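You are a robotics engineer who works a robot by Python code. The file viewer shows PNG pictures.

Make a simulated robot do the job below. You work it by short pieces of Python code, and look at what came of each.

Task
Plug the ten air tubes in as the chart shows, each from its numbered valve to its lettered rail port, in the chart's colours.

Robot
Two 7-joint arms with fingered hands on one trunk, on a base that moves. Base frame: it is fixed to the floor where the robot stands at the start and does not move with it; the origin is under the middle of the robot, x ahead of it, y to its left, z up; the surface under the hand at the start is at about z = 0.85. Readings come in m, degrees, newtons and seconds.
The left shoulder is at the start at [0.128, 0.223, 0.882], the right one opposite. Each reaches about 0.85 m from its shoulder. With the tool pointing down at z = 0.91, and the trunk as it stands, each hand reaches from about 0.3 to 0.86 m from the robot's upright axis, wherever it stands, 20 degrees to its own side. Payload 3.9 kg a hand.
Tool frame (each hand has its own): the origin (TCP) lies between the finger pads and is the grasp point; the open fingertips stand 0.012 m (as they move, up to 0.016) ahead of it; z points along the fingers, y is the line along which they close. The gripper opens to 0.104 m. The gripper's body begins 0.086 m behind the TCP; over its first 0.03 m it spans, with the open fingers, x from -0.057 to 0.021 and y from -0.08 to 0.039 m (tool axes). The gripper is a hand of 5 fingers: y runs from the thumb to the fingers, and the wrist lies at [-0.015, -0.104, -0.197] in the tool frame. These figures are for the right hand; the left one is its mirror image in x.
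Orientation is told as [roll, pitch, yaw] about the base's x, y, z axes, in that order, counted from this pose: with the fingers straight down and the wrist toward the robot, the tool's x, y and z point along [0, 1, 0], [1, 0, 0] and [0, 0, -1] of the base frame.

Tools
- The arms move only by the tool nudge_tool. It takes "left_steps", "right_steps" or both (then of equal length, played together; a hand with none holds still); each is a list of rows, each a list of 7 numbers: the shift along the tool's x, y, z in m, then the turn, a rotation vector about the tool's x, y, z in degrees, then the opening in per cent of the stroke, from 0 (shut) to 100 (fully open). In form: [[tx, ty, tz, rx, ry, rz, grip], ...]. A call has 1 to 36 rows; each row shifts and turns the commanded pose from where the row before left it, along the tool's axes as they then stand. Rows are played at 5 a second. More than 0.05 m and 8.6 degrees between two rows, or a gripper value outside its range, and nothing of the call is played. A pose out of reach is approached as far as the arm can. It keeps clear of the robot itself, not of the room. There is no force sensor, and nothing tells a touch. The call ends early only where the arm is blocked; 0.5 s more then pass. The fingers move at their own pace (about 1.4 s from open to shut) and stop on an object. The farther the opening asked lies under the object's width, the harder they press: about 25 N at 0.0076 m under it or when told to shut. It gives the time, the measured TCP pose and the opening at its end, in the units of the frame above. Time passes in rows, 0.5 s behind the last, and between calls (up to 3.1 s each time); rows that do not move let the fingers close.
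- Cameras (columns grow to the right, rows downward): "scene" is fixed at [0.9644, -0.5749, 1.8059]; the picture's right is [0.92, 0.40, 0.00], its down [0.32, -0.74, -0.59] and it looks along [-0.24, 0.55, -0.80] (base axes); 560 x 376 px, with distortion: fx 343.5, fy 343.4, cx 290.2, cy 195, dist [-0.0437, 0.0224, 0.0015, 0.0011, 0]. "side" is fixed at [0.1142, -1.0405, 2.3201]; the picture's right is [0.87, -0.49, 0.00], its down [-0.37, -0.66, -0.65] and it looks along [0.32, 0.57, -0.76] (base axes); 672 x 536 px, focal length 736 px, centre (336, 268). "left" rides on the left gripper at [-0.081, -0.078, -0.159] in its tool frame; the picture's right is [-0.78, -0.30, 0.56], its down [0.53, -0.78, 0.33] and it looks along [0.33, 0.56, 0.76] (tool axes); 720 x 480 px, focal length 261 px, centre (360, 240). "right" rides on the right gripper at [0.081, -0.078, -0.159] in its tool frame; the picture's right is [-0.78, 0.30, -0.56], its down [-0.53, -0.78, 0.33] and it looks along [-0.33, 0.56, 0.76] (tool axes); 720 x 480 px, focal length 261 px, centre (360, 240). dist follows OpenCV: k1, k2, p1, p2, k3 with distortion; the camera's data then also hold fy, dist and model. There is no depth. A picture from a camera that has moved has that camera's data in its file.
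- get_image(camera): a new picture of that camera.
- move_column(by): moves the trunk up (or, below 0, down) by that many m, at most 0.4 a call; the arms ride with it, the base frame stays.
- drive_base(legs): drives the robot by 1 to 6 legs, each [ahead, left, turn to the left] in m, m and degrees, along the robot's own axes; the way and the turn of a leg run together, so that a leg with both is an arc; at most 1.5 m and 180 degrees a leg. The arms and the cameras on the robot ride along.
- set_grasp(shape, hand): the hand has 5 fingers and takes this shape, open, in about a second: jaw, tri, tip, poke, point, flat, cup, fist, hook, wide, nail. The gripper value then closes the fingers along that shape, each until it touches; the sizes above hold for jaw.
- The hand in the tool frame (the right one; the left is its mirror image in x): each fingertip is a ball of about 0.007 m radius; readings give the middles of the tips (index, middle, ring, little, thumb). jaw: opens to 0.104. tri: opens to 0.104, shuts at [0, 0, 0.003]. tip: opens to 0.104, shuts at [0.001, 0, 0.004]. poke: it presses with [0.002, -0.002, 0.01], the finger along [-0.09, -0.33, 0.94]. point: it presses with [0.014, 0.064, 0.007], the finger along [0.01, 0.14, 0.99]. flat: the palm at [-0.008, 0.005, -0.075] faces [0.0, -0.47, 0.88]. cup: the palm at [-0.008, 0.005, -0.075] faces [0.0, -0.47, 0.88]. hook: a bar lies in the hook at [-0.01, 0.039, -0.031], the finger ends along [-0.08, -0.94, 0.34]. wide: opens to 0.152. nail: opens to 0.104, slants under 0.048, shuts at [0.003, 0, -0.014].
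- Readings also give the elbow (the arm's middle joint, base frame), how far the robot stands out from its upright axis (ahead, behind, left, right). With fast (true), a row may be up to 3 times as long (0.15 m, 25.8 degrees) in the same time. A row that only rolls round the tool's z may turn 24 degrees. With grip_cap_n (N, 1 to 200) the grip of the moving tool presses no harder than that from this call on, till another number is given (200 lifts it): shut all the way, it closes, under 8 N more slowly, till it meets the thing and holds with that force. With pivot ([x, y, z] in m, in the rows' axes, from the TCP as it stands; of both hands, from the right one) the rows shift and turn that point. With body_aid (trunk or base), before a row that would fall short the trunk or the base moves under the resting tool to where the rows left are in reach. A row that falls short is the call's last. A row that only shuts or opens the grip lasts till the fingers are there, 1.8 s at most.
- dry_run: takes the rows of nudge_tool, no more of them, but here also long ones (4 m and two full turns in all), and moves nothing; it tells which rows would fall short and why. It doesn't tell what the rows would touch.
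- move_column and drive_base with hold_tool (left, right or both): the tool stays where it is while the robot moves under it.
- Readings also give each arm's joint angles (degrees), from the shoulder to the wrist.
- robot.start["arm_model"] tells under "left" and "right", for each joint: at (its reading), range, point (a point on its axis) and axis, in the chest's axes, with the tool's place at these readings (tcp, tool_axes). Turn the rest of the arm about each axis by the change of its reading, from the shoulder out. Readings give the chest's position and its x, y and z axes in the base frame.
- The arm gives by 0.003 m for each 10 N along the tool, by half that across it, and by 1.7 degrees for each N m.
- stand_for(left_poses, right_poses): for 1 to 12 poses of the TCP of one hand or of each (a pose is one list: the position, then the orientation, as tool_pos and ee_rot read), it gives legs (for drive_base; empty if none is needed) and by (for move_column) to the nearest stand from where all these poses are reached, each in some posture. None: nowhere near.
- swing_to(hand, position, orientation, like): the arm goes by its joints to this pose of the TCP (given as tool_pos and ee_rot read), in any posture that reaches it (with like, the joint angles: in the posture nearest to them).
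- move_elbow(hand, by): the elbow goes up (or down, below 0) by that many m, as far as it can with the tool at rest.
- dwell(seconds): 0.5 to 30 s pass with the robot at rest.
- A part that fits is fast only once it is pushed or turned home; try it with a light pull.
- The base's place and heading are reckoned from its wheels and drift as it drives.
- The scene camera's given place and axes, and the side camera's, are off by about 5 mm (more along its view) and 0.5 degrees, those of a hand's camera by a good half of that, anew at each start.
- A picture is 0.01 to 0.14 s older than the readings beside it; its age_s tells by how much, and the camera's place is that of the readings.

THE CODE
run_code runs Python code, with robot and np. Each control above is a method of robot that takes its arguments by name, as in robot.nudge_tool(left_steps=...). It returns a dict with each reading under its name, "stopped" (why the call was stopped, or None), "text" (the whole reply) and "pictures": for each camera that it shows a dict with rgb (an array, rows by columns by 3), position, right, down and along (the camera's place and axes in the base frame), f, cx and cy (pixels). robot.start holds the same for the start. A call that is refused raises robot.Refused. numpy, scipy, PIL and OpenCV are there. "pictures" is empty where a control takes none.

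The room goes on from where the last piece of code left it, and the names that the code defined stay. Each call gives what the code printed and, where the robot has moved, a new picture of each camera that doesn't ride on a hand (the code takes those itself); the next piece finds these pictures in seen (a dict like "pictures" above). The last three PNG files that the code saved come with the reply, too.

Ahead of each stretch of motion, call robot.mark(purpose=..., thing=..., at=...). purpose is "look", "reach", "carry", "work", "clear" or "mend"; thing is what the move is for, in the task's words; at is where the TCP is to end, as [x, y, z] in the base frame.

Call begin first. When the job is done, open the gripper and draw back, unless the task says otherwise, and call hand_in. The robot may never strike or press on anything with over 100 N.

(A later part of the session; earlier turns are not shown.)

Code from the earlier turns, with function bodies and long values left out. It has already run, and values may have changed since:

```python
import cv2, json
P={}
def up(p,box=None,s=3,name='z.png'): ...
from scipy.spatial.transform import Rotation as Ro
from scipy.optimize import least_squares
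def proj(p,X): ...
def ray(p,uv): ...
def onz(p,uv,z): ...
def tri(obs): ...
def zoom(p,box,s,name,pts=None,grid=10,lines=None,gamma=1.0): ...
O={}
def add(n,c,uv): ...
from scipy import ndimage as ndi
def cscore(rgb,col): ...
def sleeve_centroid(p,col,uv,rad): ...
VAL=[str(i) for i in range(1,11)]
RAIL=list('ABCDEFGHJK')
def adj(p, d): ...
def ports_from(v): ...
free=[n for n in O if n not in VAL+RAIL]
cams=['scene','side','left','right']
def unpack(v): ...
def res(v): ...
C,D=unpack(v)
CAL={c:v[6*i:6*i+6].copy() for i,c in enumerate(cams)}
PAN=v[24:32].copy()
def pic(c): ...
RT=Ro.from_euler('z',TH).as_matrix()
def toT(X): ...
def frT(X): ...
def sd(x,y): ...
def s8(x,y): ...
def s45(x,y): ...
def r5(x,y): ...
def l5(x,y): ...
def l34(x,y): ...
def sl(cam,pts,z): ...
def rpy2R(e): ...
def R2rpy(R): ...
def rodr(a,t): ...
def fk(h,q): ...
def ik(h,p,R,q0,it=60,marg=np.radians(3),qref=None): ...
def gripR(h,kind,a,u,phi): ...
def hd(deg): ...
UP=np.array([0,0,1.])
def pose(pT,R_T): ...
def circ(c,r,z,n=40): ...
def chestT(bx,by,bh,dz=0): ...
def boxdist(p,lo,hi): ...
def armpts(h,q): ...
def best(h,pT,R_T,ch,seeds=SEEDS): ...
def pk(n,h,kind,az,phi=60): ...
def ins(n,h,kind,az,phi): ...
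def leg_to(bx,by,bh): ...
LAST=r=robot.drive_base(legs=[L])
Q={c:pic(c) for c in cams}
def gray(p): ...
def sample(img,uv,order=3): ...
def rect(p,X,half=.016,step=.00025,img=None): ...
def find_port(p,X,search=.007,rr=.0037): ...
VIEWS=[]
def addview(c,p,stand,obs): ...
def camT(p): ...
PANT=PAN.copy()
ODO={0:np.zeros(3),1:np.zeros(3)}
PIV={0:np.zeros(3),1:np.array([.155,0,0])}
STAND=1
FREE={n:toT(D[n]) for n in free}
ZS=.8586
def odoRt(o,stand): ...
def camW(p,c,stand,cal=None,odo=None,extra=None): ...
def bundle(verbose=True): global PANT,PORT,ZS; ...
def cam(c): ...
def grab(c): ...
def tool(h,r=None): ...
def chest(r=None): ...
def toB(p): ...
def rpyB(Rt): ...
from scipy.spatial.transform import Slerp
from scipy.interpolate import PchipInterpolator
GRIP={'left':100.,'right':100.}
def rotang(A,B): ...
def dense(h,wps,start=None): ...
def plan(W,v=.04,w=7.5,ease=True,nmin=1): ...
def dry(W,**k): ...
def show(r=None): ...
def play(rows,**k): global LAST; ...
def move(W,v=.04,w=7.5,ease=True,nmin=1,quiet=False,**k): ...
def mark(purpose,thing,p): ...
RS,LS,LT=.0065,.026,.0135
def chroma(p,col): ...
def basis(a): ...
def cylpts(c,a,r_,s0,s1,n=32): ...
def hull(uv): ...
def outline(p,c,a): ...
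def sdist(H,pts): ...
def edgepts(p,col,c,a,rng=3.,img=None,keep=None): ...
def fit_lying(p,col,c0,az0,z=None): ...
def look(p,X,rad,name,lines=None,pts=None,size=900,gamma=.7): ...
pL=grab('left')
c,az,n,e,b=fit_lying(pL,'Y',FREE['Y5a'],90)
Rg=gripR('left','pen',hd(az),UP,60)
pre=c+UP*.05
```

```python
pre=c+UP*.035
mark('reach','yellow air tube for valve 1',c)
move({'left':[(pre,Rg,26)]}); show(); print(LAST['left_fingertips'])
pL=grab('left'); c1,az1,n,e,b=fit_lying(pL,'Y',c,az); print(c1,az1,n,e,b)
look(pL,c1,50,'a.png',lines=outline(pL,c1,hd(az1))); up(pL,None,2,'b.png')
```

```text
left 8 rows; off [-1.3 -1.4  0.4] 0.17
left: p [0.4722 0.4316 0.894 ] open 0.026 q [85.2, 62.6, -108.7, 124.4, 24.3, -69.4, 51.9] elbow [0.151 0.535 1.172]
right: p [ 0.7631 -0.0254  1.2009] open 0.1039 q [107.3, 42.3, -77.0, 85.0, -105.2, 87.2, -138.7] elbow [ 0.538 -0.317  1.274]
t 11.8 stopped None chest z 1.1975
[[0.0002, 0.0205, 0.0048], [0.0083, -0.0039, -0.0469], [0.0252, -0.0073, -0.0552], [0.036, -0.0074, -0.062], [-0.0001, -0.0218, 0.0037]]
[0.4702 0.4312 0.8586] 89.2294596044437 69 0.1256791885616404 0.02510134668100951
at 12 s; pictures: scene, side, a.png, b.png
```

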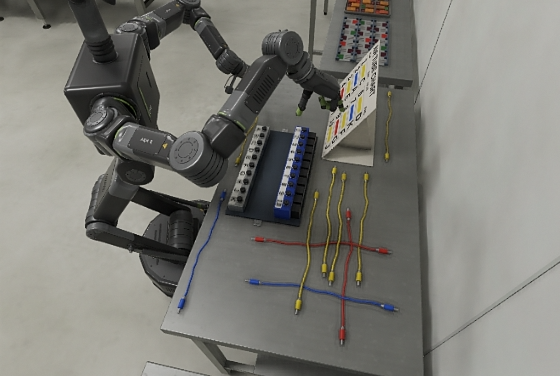

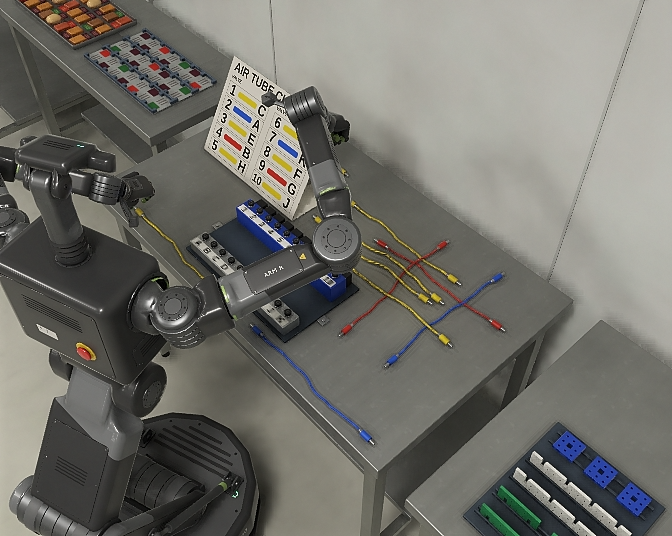

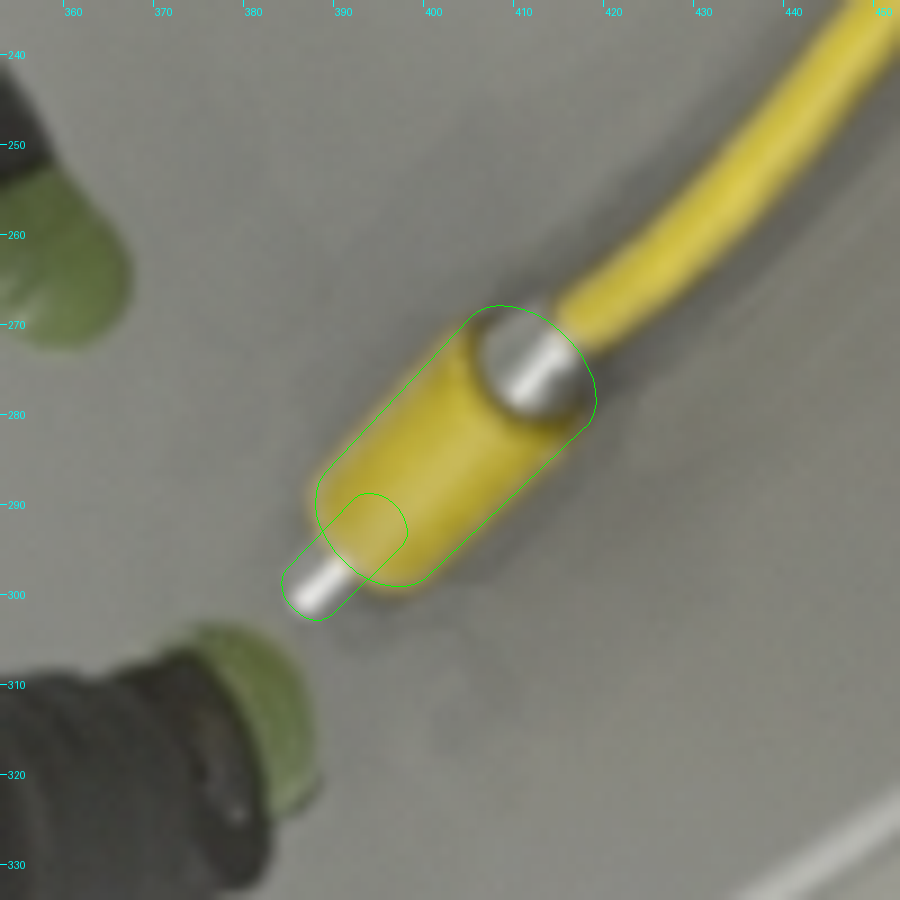

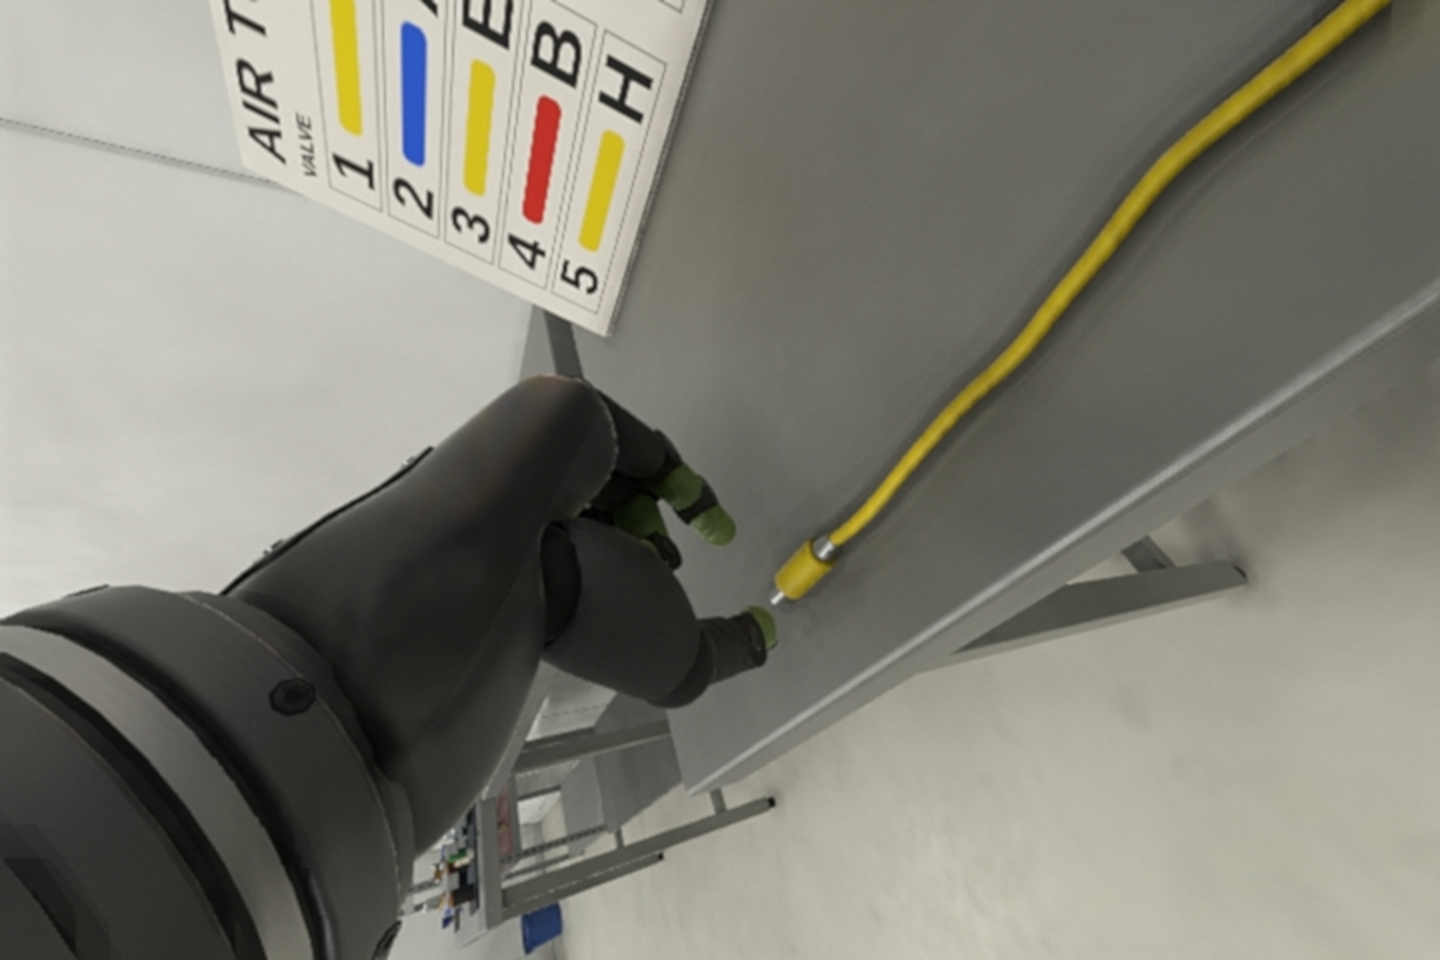

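```python
def ballline(p,X,r_=.007):
    d=X-p['position']; d/=np.linalg.norm(d); e,f=basis(d); t=np.linspace(0,2*np.pi,30); return proj(p,X+r_*(np.outer(np.cos(t),e)+np.outer(np.sin(t),f)))
def tips(h,r=None):
    r=r or LAST; p,R=tool(h,r); return np.array(r[h+'_fingertips'])@R.T+p
addview('left',pL['raw'],1,{'Y5a':proj(pL,c1)[0]})
VIEWS[4]['obs']['Y5a']=proj(camW(VIEWS[4]['p'],'left',1),c)[0]
bundle(); print(FREE['Y5a'])
pL=grab('left'); T=tips('left')
look(pL,tool('left')[0],50,'a.png',lines=[ballline(pL,T[0]),ballline(pL,T[4])],gamma=.5)
pR=grab('right'); T=tips('right')
look(pR,tool('right')[0],100,'b.png',lines=[ballline(pR,T[0]),ballline(pR,T[4])],gamma=.5)
```

```text
0 scene 41 rms 0.27 
1 side 25 rms 0.21 
2 left 34 rms 0.25 [ 0.18 -0.13  0.19  0.03  0.01 -0.03]
3 right 24 rms 0.22 [-0.09  0.05 -0.18  0.01 -0.07  0.01]
4 left 6 rms 0.08 [-0.14  0.28 -0.19 -0.03  0.    0.06]
5 right 19 rms 0.13 [ 0.15 -0.05  0.2   0.01  0.06 -0.01]
6 left 1 rms 0.04 [-0.03 -0.05  0.01  0.01 -0.   -0.  ]
[[ 7.8983 -2.6912 -0.1464  0.3393  0.0634 -0.0435]
 [-2.2291 -0.419  -1.3287  0.2277  0.0641 -0.0757]
 [ 0.0598  2.5463  2.4669  0.0228  0.1337  0.2638]
 [ 2.372  -0.1833  2.7928  0.2003 -0.0182 -0.0283]]
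panel [ 0.694   0.0262  0.0004  0.0383  0.9205 -0.1561  0.      0.898 ] ZS 0.8559707005380214 odo {1: array([-2.55,  2.49, -0.18])}
[0.4732 0.4369 0.856 ]
at 12 s; pictures: a.png, b.png
```

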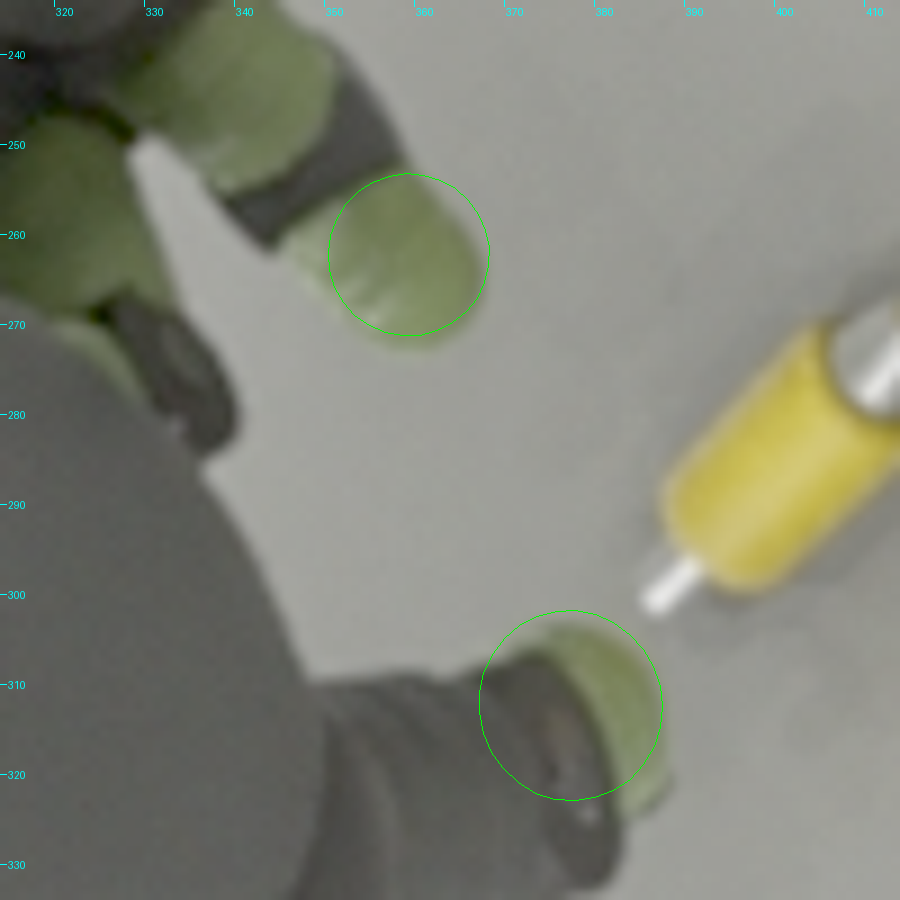

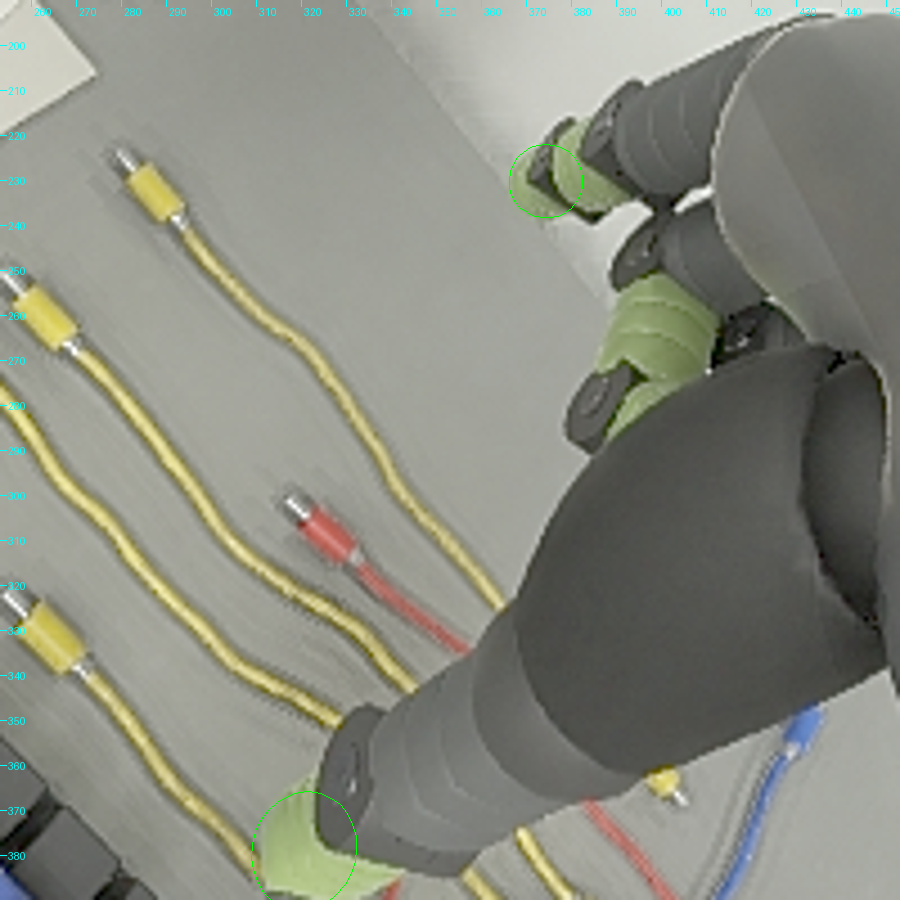

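```python
import inspect
TIPOBS=[]
def tipobs(h,p,i,uv):
    pp=toT(LAST[h+'_tool_pos']); R=RT.T@rpy2R(LAST[h+'_ee_rot']); TIPOBS.append((h,p['raw'],pp+R@np.array(LAST[h+'_fingertips'][i]),np.array(uv,float)))
tipobs('left',pL,0,(359.5,264));tipobs('left',pL,4,(377.2,313.8));tipobs('right',pR,0,(374.5,230.8));tipobs('right',pR,4,(322,378.5))
def bundle(verbose=True):
    global PANT,ZS,PORT
    st=[s for s in ODO if s>0]; fn=list(FREE); hv=[i for i,V in enumerate(VIEWS) if V['cam'] in('left','right')]
    v0=np.r_[np.concatenate([CAL[c] for c in cams]),PANT,ZS,np.concatenate([ODO[s] for s in st]),np.concatenate([FREE[n] for n in fn]),np.concatenate([VIEWS[i].get('e',np.zeros(6)) for i in hv])]
    o1=33;o2=o1+3*len(st);o3=o2+3*len(fn)
    def un(v):
        cal={c:v[6*i:6*i+6] for i,c in enumerate(cams)}; od={0:np.zeros(3)}; od.update({s:v[o1+3*i:o1+3*i+3] for i,s in enumerate(st)})
        Dd=ports_from(v[24:32]); Dd.update({n:v[o2+3*i:o2+3*i+3] for i,n in enumerate(fn)})
        ex={i:v[o3+6*k:o3+6*k+6] for k,i in enumerate(hv)}; return cal,od,Dd,ex
    def res(v,rep=False):
        cal,od,Dd,ex=un(v); r=[]
        for i,V in enumerate(VIEWS):
            c=V['cam']; q=camW(V['p'],c,V['stand'],cal[c],od[V['stand']],ex.get(i)); ns=list(V['obs'])
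            if ns:
                e=proj(q,np.array([Dd[n] for n in ns]))-np.array([V['obs'][n] for n in ns])
                sg=np.array([.22 if(n in VAL+RAIL and i in ex) else .45 for n in ns]); r.append((e/sg[:,None]).ravel())
                if rep and i>=len(VIEWS)-6: print(i,c,len(ns),'rms',np.sqrt((e**2).mean()).round(2),(ex[i]*[1e3,1e3,1e3,57.3,57.3,57.3]).round(2) if i in ex else '')
            if i in ex: r.append(ex[i]/np.array([.0004]*3+[np.radians(.07)]*3))
        for h,p,X,uv in TIPOBS: r.append((proj(adj(p,cal[h]),X)[0]-uv)/.8)
        for i,c in enumerate(cams):
            k=1 if i<2 else .55
            r.append(cal[c]/(k*np.array([.004,.004,.008]+[np.radians(.4)]*3)))
        for s in st: r.append(od[s]/[.02,.02,.03])
        r.append([(Dd[n][2]-v[32])/.001 for n in fn if n[0] in'YRB']); return np.concatenate(r)
    r=least_squares(res,v0,loss='soft_l1',x_scale='jac',max_nfev=15); v=r.x; cal,od,Dd,ex=un(v)
    CAL.update({c:cal[c].copy() for c in cal}); ODO.update({s:od[s].copy() for s in od}); PANT=v[24:32].copy(); ZS=v[32]; FREE.update({n:Dd[n].copy() for n in fn})
    for i in ex: VIEWS[i]['e']=ex[i].copy()
    PORT=ports_from(PANT)
    if verbose:
        res(v,True); print(v[12:24].reshape(2,6)*[1e3,1e3,1e3,57.3,57.3,57.3]); print('panel',PANT,'ZS',round(ZS,4),'odo',{s:(ODO[s]*[1e3,1e3,57.3]).round(2) for s in st})
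bundle()
pL=grab('left'); c1,az1,n,e,b=fit_lying(pL,'Y',FREE['Y5a'],az1); print(c1,az1,n,e,b)
GP=np.array([0,-.0004,.004])
Rg=gripR('left','pen',hd(az1),UP,60); pg=c1+UP*.001-Rg@GP
mark('reach','yellow air tube for valve 1',pg)
move({'left':[(pg+UP*.012,Rg,22),(pg,Rg,21)]},v=.012); show(); print(LAST['left_fingertips'])
pL=grab('left'); T=tips('left'); print(T[[0,4]])
look(pL,tool('left')[0],50,'a.png',lines=[ballline(pL,T[0]),ballline(pL,T[4])]+outline(pL,c1,hd(az1)),gamma=.6)
```

```text
1 side 25 rms 0.22 
2 left 34 rms 0.25 [ 0.19 -0.05  0.18  0.03  0.01 -0.03]
3 right 24 rms 0.22 [-0.05  0.02 -0.1   0.01 -0.05  0.01]
4 left 6 rms 0.06 [-0.11  0.38 -0.2  -0.04  0.01  0.06]
5 right 19 rms 0.13 [ 0.21 -0.04  0.26  0.01  0.08 -0.02]
6 left 1 rms 0.1 [-0.13 -0.01  0.02  0.   -0.01  0.  ]
[[ 0.0328  1.8549  3.0282  0.0666  0.1561  0.3283]
 [ 1.7775 -0.2671  2.754   0.1764  0.0417  0.0298]]
panel [ 0.6944  0.0257 -0.001   0.0382  0.9207 -0.1559  0.      0.8982] ZS 0.8562 odo {1: array([-2.22,  1.75, -0.18])}
[0.4741 0.4356 0.8562] 89.17621768055228 69 0.15358376328606135 0.1324425009919832
left 4 rows; off [-0.   0.3  1.3] 0.16
left: p [0.4744 0.4339 0.8619] open 0.021 q [80.7, 61.3, -109.5, 121.2, 19.4, -66.7, 54.2] elbow [0.155 0.534 1.161]
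right: p [ 0.7647 -0.0254  1.2009] open 0.1039 q [107.3, 42.3, -77.0, 85.0, -105.2, 87.2, -138.7] elbow [ 0.54  -0.316  1.274]
t 12.9 stopped None chest z 1.1976
[[-0.0002, 0.0186, 0.0034], [0.0083, -0.0039, -0.0469], [0.0252, -0.0073, -0.0552], [0.036, -0.0074, -0.062], [-0.0001, -0.02, 0.0028]]
[[0.4931 0.4352 0.8588]
 [0.4545 0.4355 0.8595]]
at 13 s; pictures: scene, side, a.png
```

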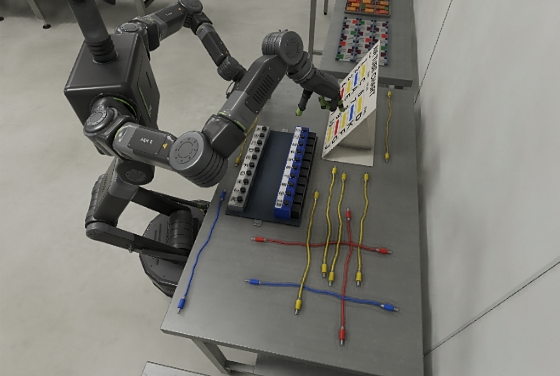

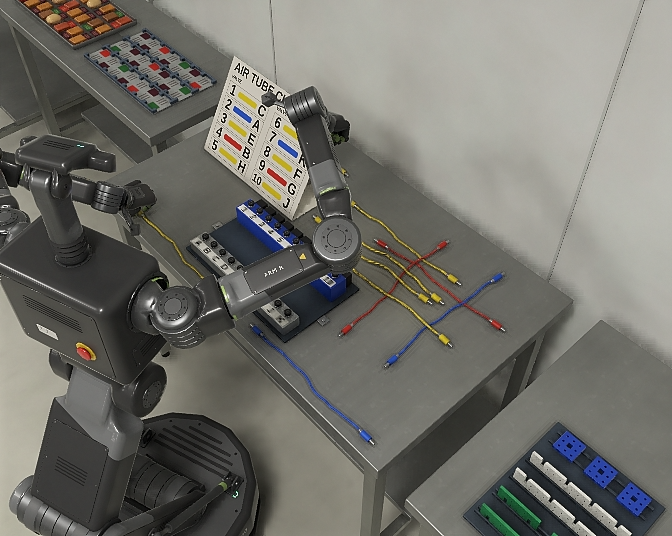

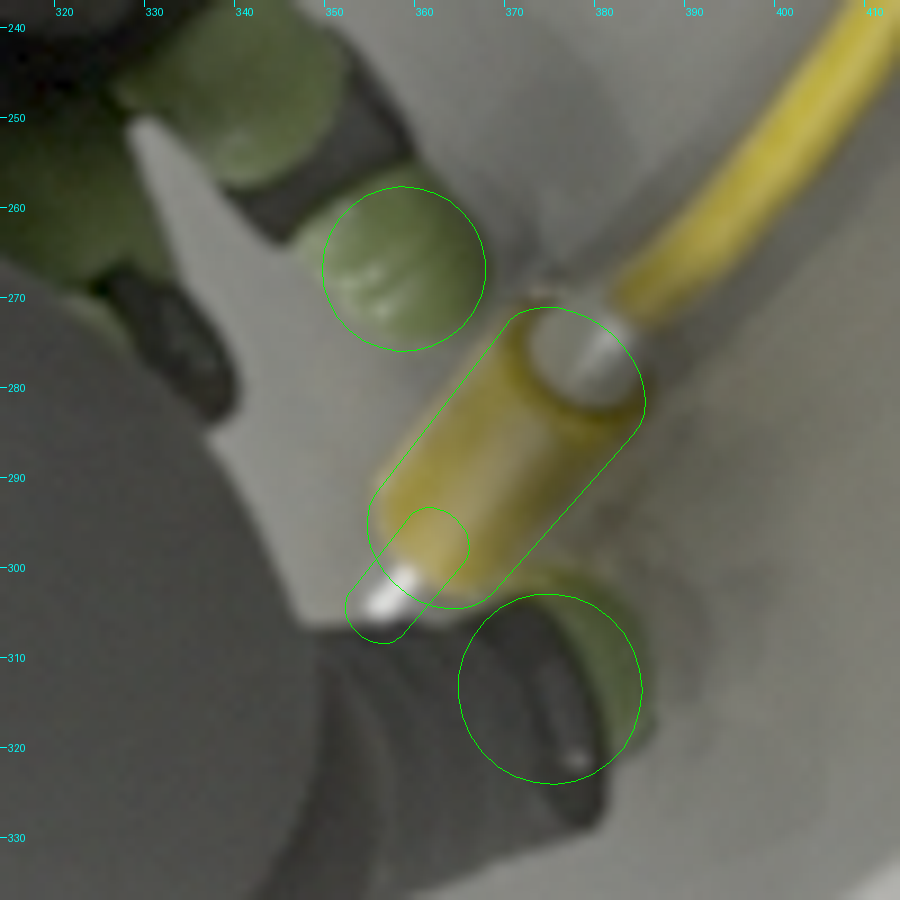

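```python
def step(h,dW,g,**k):
    p,R=tool(h); return [*map(float,R.T@np.array(dW,float)),0,0,0,float(g)]
play({'left':[step('left',[0,0,-.0012],21),[0,0,0,0,0,0,0]]}); show(); print(LAST['left_fingertips'])
pL=grab('left'); T=tips('left'); print(T[[0,4]])
look(pL,tool('left')[0],50,'a.png',lines=[ballline(pL,T[0]),ballline(pL,T[4])]+outline(pL,c1,hd(az1)),gamma=.6)
```

```text
left: p [0.4763 0.4334 0.864 ] open 0.0007 q [80.6, 61.1, -109.4, 121.1, 19.1, -66.7, 54.4] elbow [0.158 0.531 1.16 ]
right: p [ 0.7649 -0.026   1.2006] open 0.1039 q [107.2, 42.3, -77.1, 84.9, -105.2, 87.1, -138.7] elbow [ 0.54  -0.316  1.274]
t 13.7 stopped None chest z 1.1983
[[-0.0006, 0.0129, 0.0061], [0.0083, -0.0039, -0.0469], [0.0252, -0.0073, -0.0552], [0.036, -0.0074, -0.062], [0.0008, -0.0115, 0.0043]]
[[0.4892 0.4358 0.8585]
 [0.4648 0.4364 0.8606]]
at 14 s; pictures: scene, side, a.png
```

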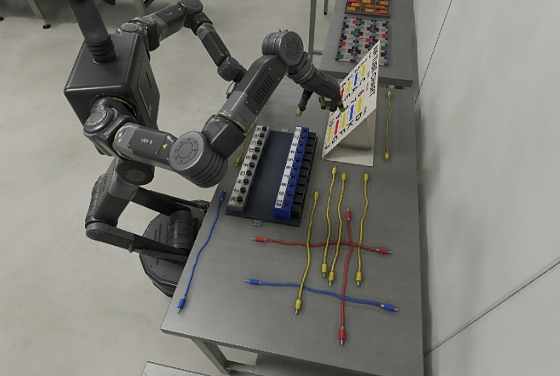

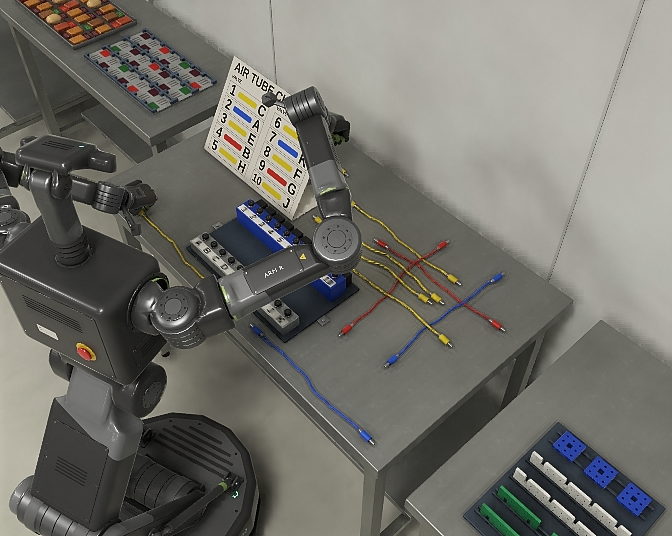

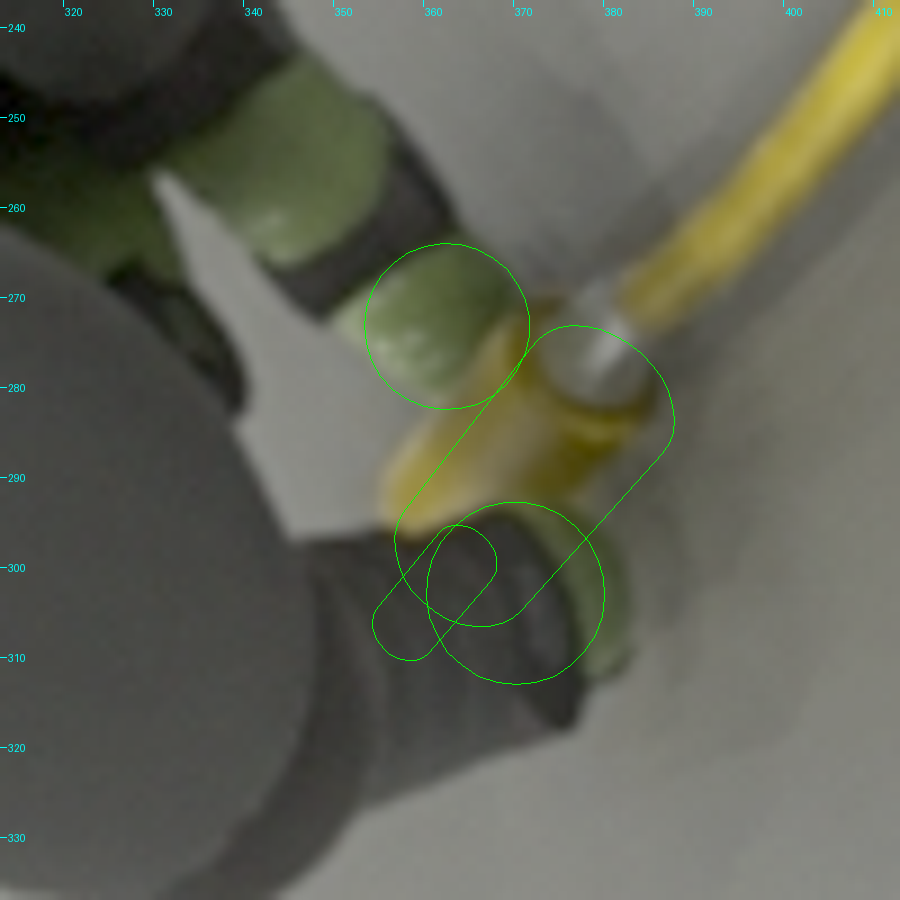

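```python
mark('carry','yellow air tube for valve 1',pg+UP*.06)
play({'left':[step('left',[0,0,d],0) for d in(.005,.008,.012,.015,.015,.008)]}); show(); print(LAST['left_fingertips'])
pL=grab('left'); T=tips('left')
look(pL,tool('left')[0],50,'a.png',lines=[ballline(pL,T[0]),ballline(pL,T[4])],gamma=.6); up(pL,None,2,'b.png')
pS=grab('side'); look(pS,tool('left')[0]+[0,-.15,0],70,'c.png')
```

```text
left: p [0.4747 0.4342 0.9225] open 0.0024 q [88.5, 64.2, -106.7, 126.0, 29.1, -70.3, 48.0] elbow [0.144 0.538 1.186]
right: p [ 0.7648 -0.0256  1.2009] open 0.1039 q [107.2, 42.3, -77.1, 84.9, -105.3, 87.1, -138.7] elbow [ 0.54  -0.316  1.274]
t 15.3 stopped None chest z 1.1983
[[-0.0003, 0.0109, 0.0039], [0.0076, -0.0022, -0.0581], [0.0256, -0.0045, -0.0654], [0.0375, -0.0064, -0.0702], [0.0004, -0.0106, 0.0031]]
at 16 s; pictures: scene, side, a.png, b.png, c.png
```

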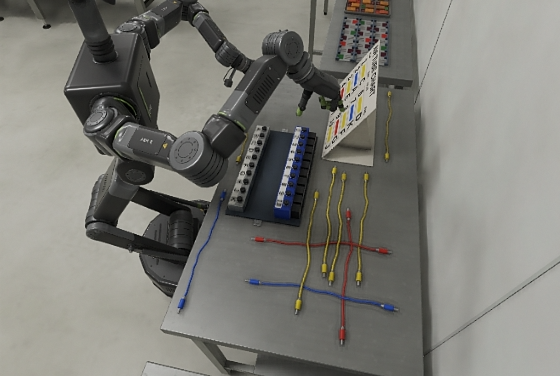

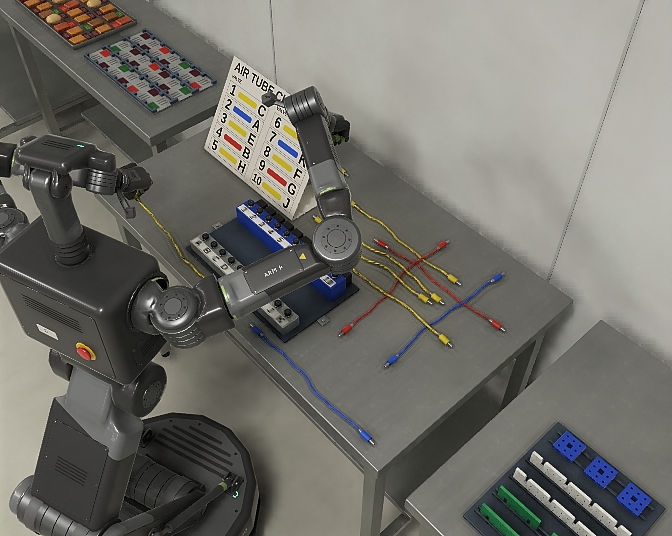

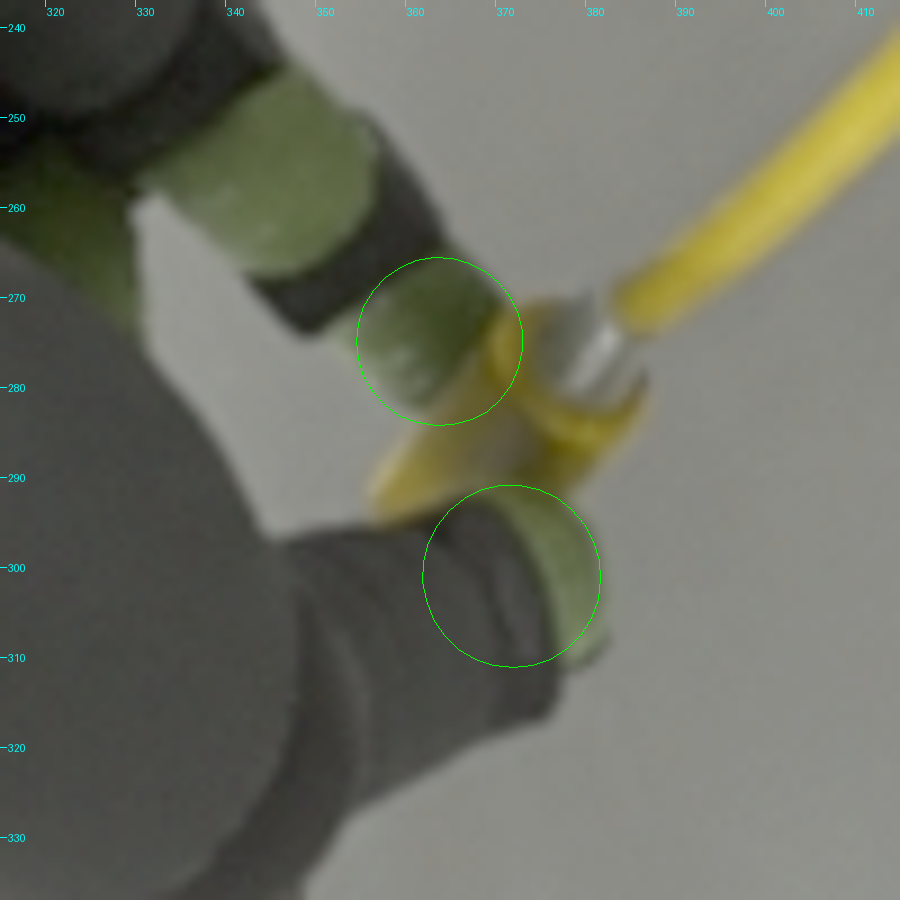

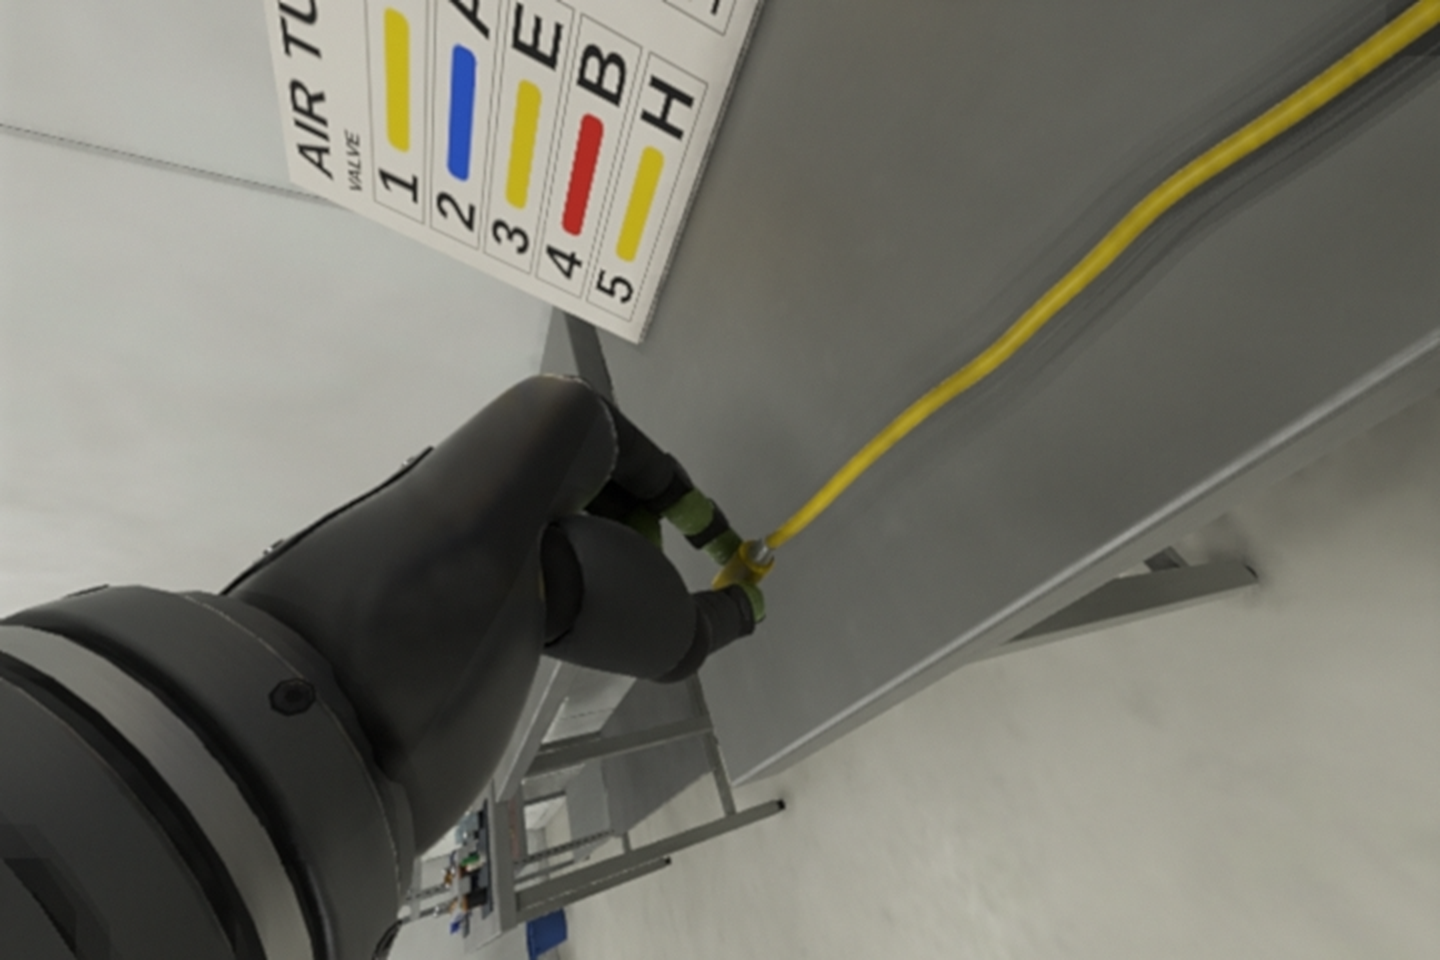

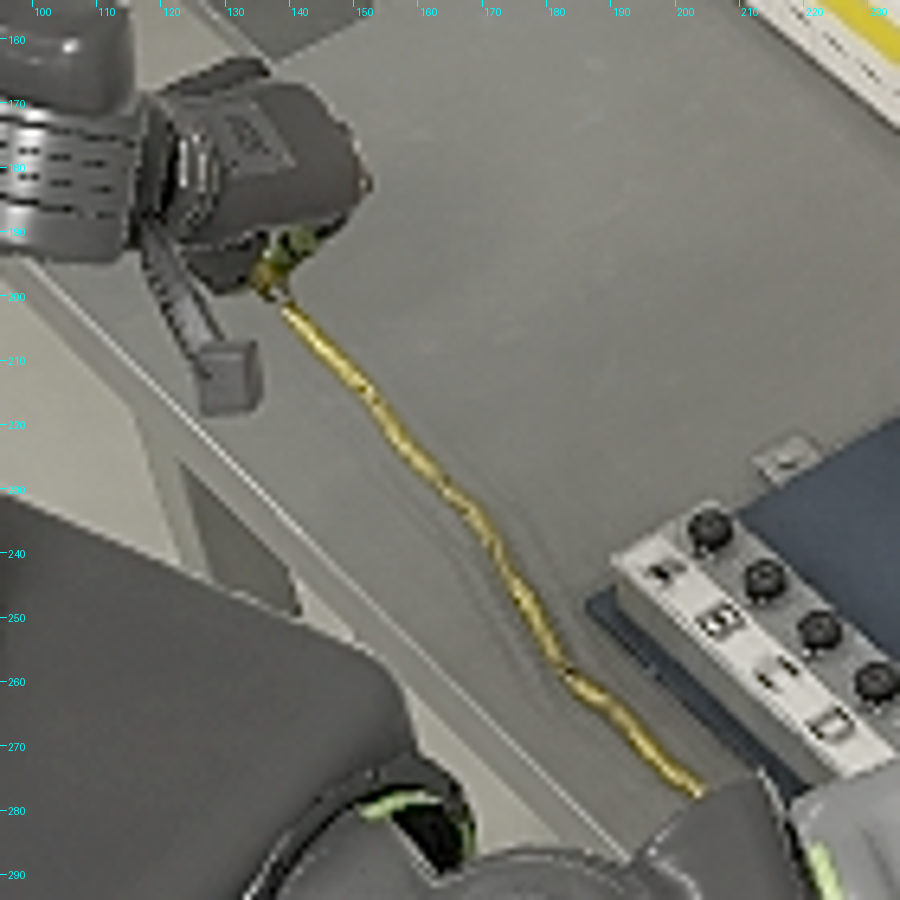

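```python
def rolled(h,kind,az,psi,phi):
    s=np.radians(psi); return gripR(h,kind,np.cos(s)*hd(az)-np.sin(s)*UP,np.sin(s)*hd(az)+np.cos(s)*UP,phi)
W={'left':[([.475,.385,1.08],rolled('left','pen',88,15,60),0),([.49,.335,1.22],rolled('left','pen',82,40,60),0),([.56,.30,1.275],rolled('left','pen',72,55,60),0)]}
ch=chest()
for w in W['left']: print(best('left',np.array(w[0]),w[1],ch))
d=dry(W,v=.035)
if 'every row is in reach' in d['text']:
    mark('carry','yellow air tube for valve 1',W['left'][-1][0]); move(W,v=.035); show()
    pL=grab('left'); up(pL,None,2,'a.png'); pS=grab('side'); look(pS,[.55,.22,1.1],100,'b.png'); pC=grab('scene'); look(pC,[.55,.22,1.1],80,'c.png')
```

```text
(np.float64(0.8979221722559088), array([ 86.,  64., -68., 126.,  65., -84.,  33.]), np.float64(0.197), np.float64(0.327), np.float64(0.323))
(1.0, array([ 97.,  55., -56., 105.,  96., -89.,  29.]), np.float64(0.225), np.float64(0.357), np.float64(0.416))
(1.0, array([101.,  39., -56.,  77., 107., -90.,  17.]), np.float64(0.195), np.float64(0.336), np.float64(0.518))
13 rows; every row is in reach
left fingertips at the last pose, as now bent (base frame): [[0.493, 0.409, 1.272], [0.483, 0.444, 1.325], [0.483, 0.463, 1.325], [0.482, 0.476, 1.325], [0.472, 0.412, 1.273]]
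left 13 rows; off [-1.2 -1.   1.4] 0.45
left: p [0.5588 0.299  1.2764] open 0.0021 q [112.6, 43.7, -76.0, 78.7, 119.1, -80.9, 14.4] elbow [0.24  0.494 1.296]
right: p [ 0.7645 -0.0258  1.2011] open 0.1039 q [107.3, 42.4, -77.0, 85.2, -105.2, 87.3, -138.6] elbow [ 0.54  -0.317  1.275]
t 18.6 stopped None chest z 1.1974
at 20 s; pictures: scene, side, a.png, b.png, c.png
```

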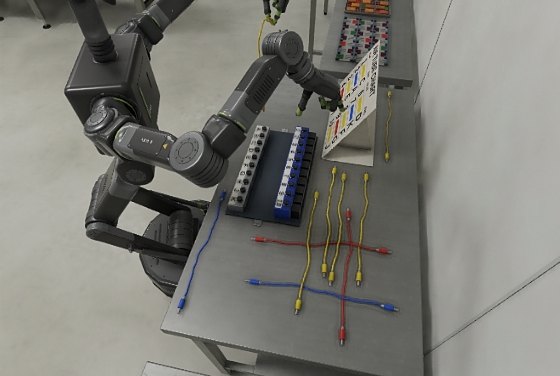

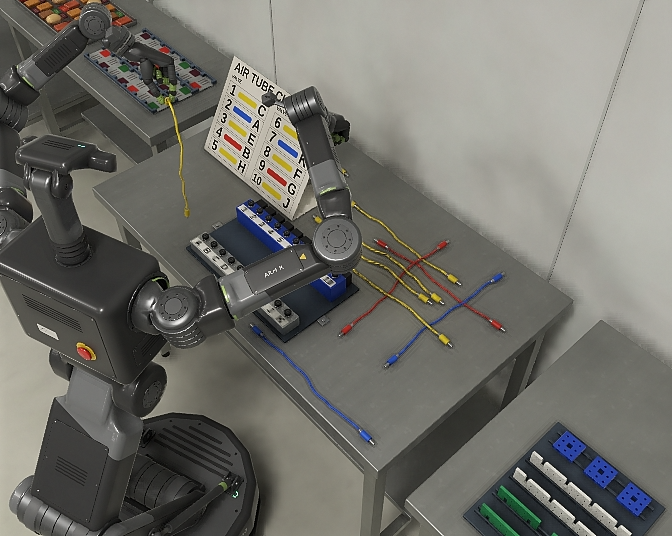

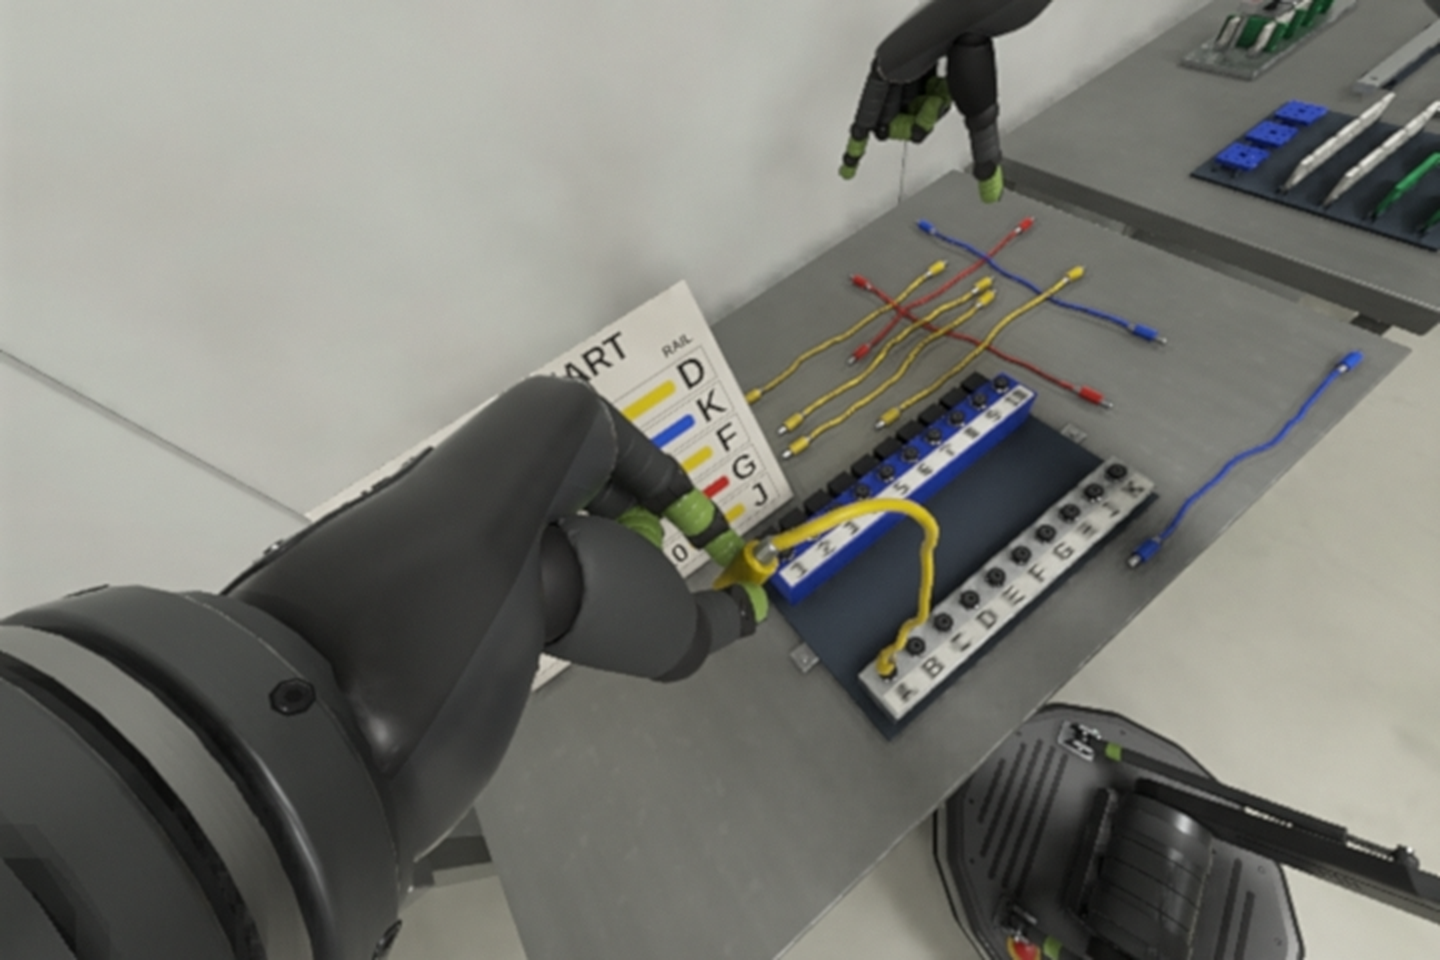

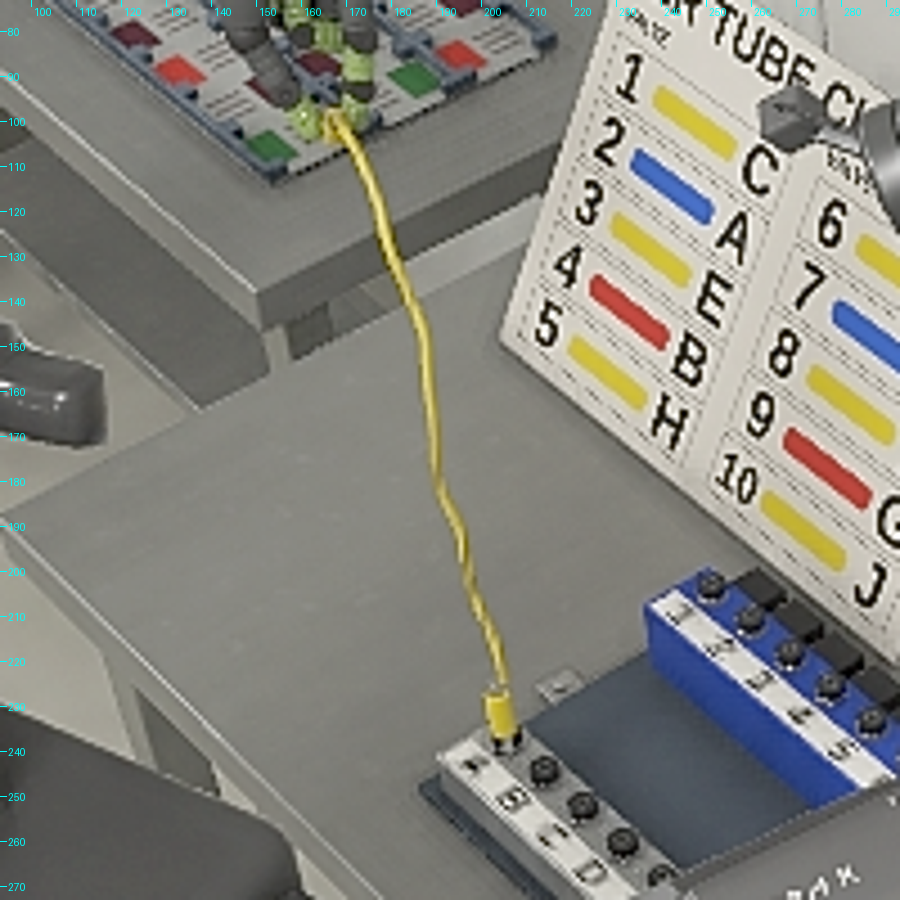

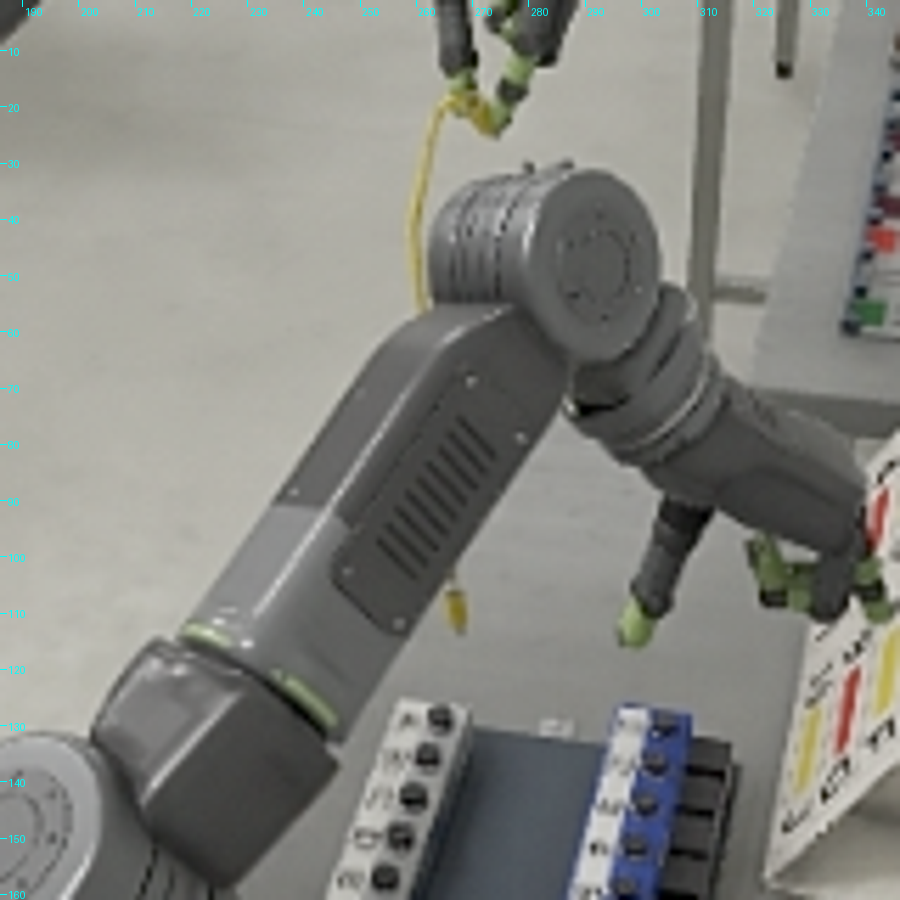

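```python
def track(c,col,X,n=8,rad=14):
    out=[]
    for i in range(n):
        r=robot.get_image(camera=c); p=camW(camT(r['pictures'][c]),c,STAND); uv=sleeve_centroid(p,col,proj(p,X)[0],rad); out.append(uv); print(r.get('t'),None if uv is None else uv.round(1))
    return out
o=track('side','Y',[.54,.22,.95],10)
```

```text
None [194.4 215.7]
None [195.  220.3]
None [197.1 226.5]
None [197.5 228.2]
None [195.8 224. ]
None [194.7 219.1]
None [195.3 216.3]
None [197.5 220.7]
None [198.6 226.8]
None [196.5 227.5]
at 25 s; pictures: none, as the robot has not moved
```

```python
ch=chest(); Rr=gripR('right','rev',-UP,hd(205),55)
for p in ([.52,.08,1.02],[.54,.22,.96],PORT['C']+UP*.014):
    print(p,best('right',np.array(p),Rr,ch,seeds=[np.radians([75,30,-95,100,10,-70,30])]))
pt=np.array([.50,.10,1.01]); o=best('right',pt,Rr,ch,seeds=[np.radians([80,30,-100,100,10,-70,30])]); print(o); q1=np.radians(o[1]); q0=np.radians(LAST['right_joint angles'])
for t in np.linspace(0,1,9):
    p,R,pts,_=fk('right',q0+(q1-q0)*t); print((ch[0]+ch[1]@p).round(3),(ch[0]+ch[1]@pts[5]).round(3),(ch[0]+ch[1]@pts[3]).round(3),(ch[0]+ch[1]@(p+R@[.081,-.078,-.159])).round(3))
```

```text
[0.52, 0.08, 1.02] None
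[0.54, 0.22, 0.96] (1.0, array([  82.,   24., -103.,  119.,   12.,  -50.,   13.]), np.float64(0.154), np.float64(0.14), np.float64(0.355))
[0.5386 0.1214 0.9122] (np.float64(0.7455869969655535), array([  76.,   41., -109.,  129.,   -3.,  -44.,   15.]), np.float64(0.12), np.float64(0.093), np.float64(0.308))
None
Traceback (most recent call last):
  File "code26", line 5, in <module>
    pt=np.array([.50,.10,1.01]); o=best('right',pt,Rr,ch,seeds=[np.radians([80,30,-100,100,10,-70,30])]); print(o); q1=np.radians(o[1]); q0=np.radians(LAST['right_joint angles'])
                                                                                                                                  ~^^^
TypeError: 'NoneType' object is not subscriptable
at 25 s; pictures: none, as the robot has not moved
```

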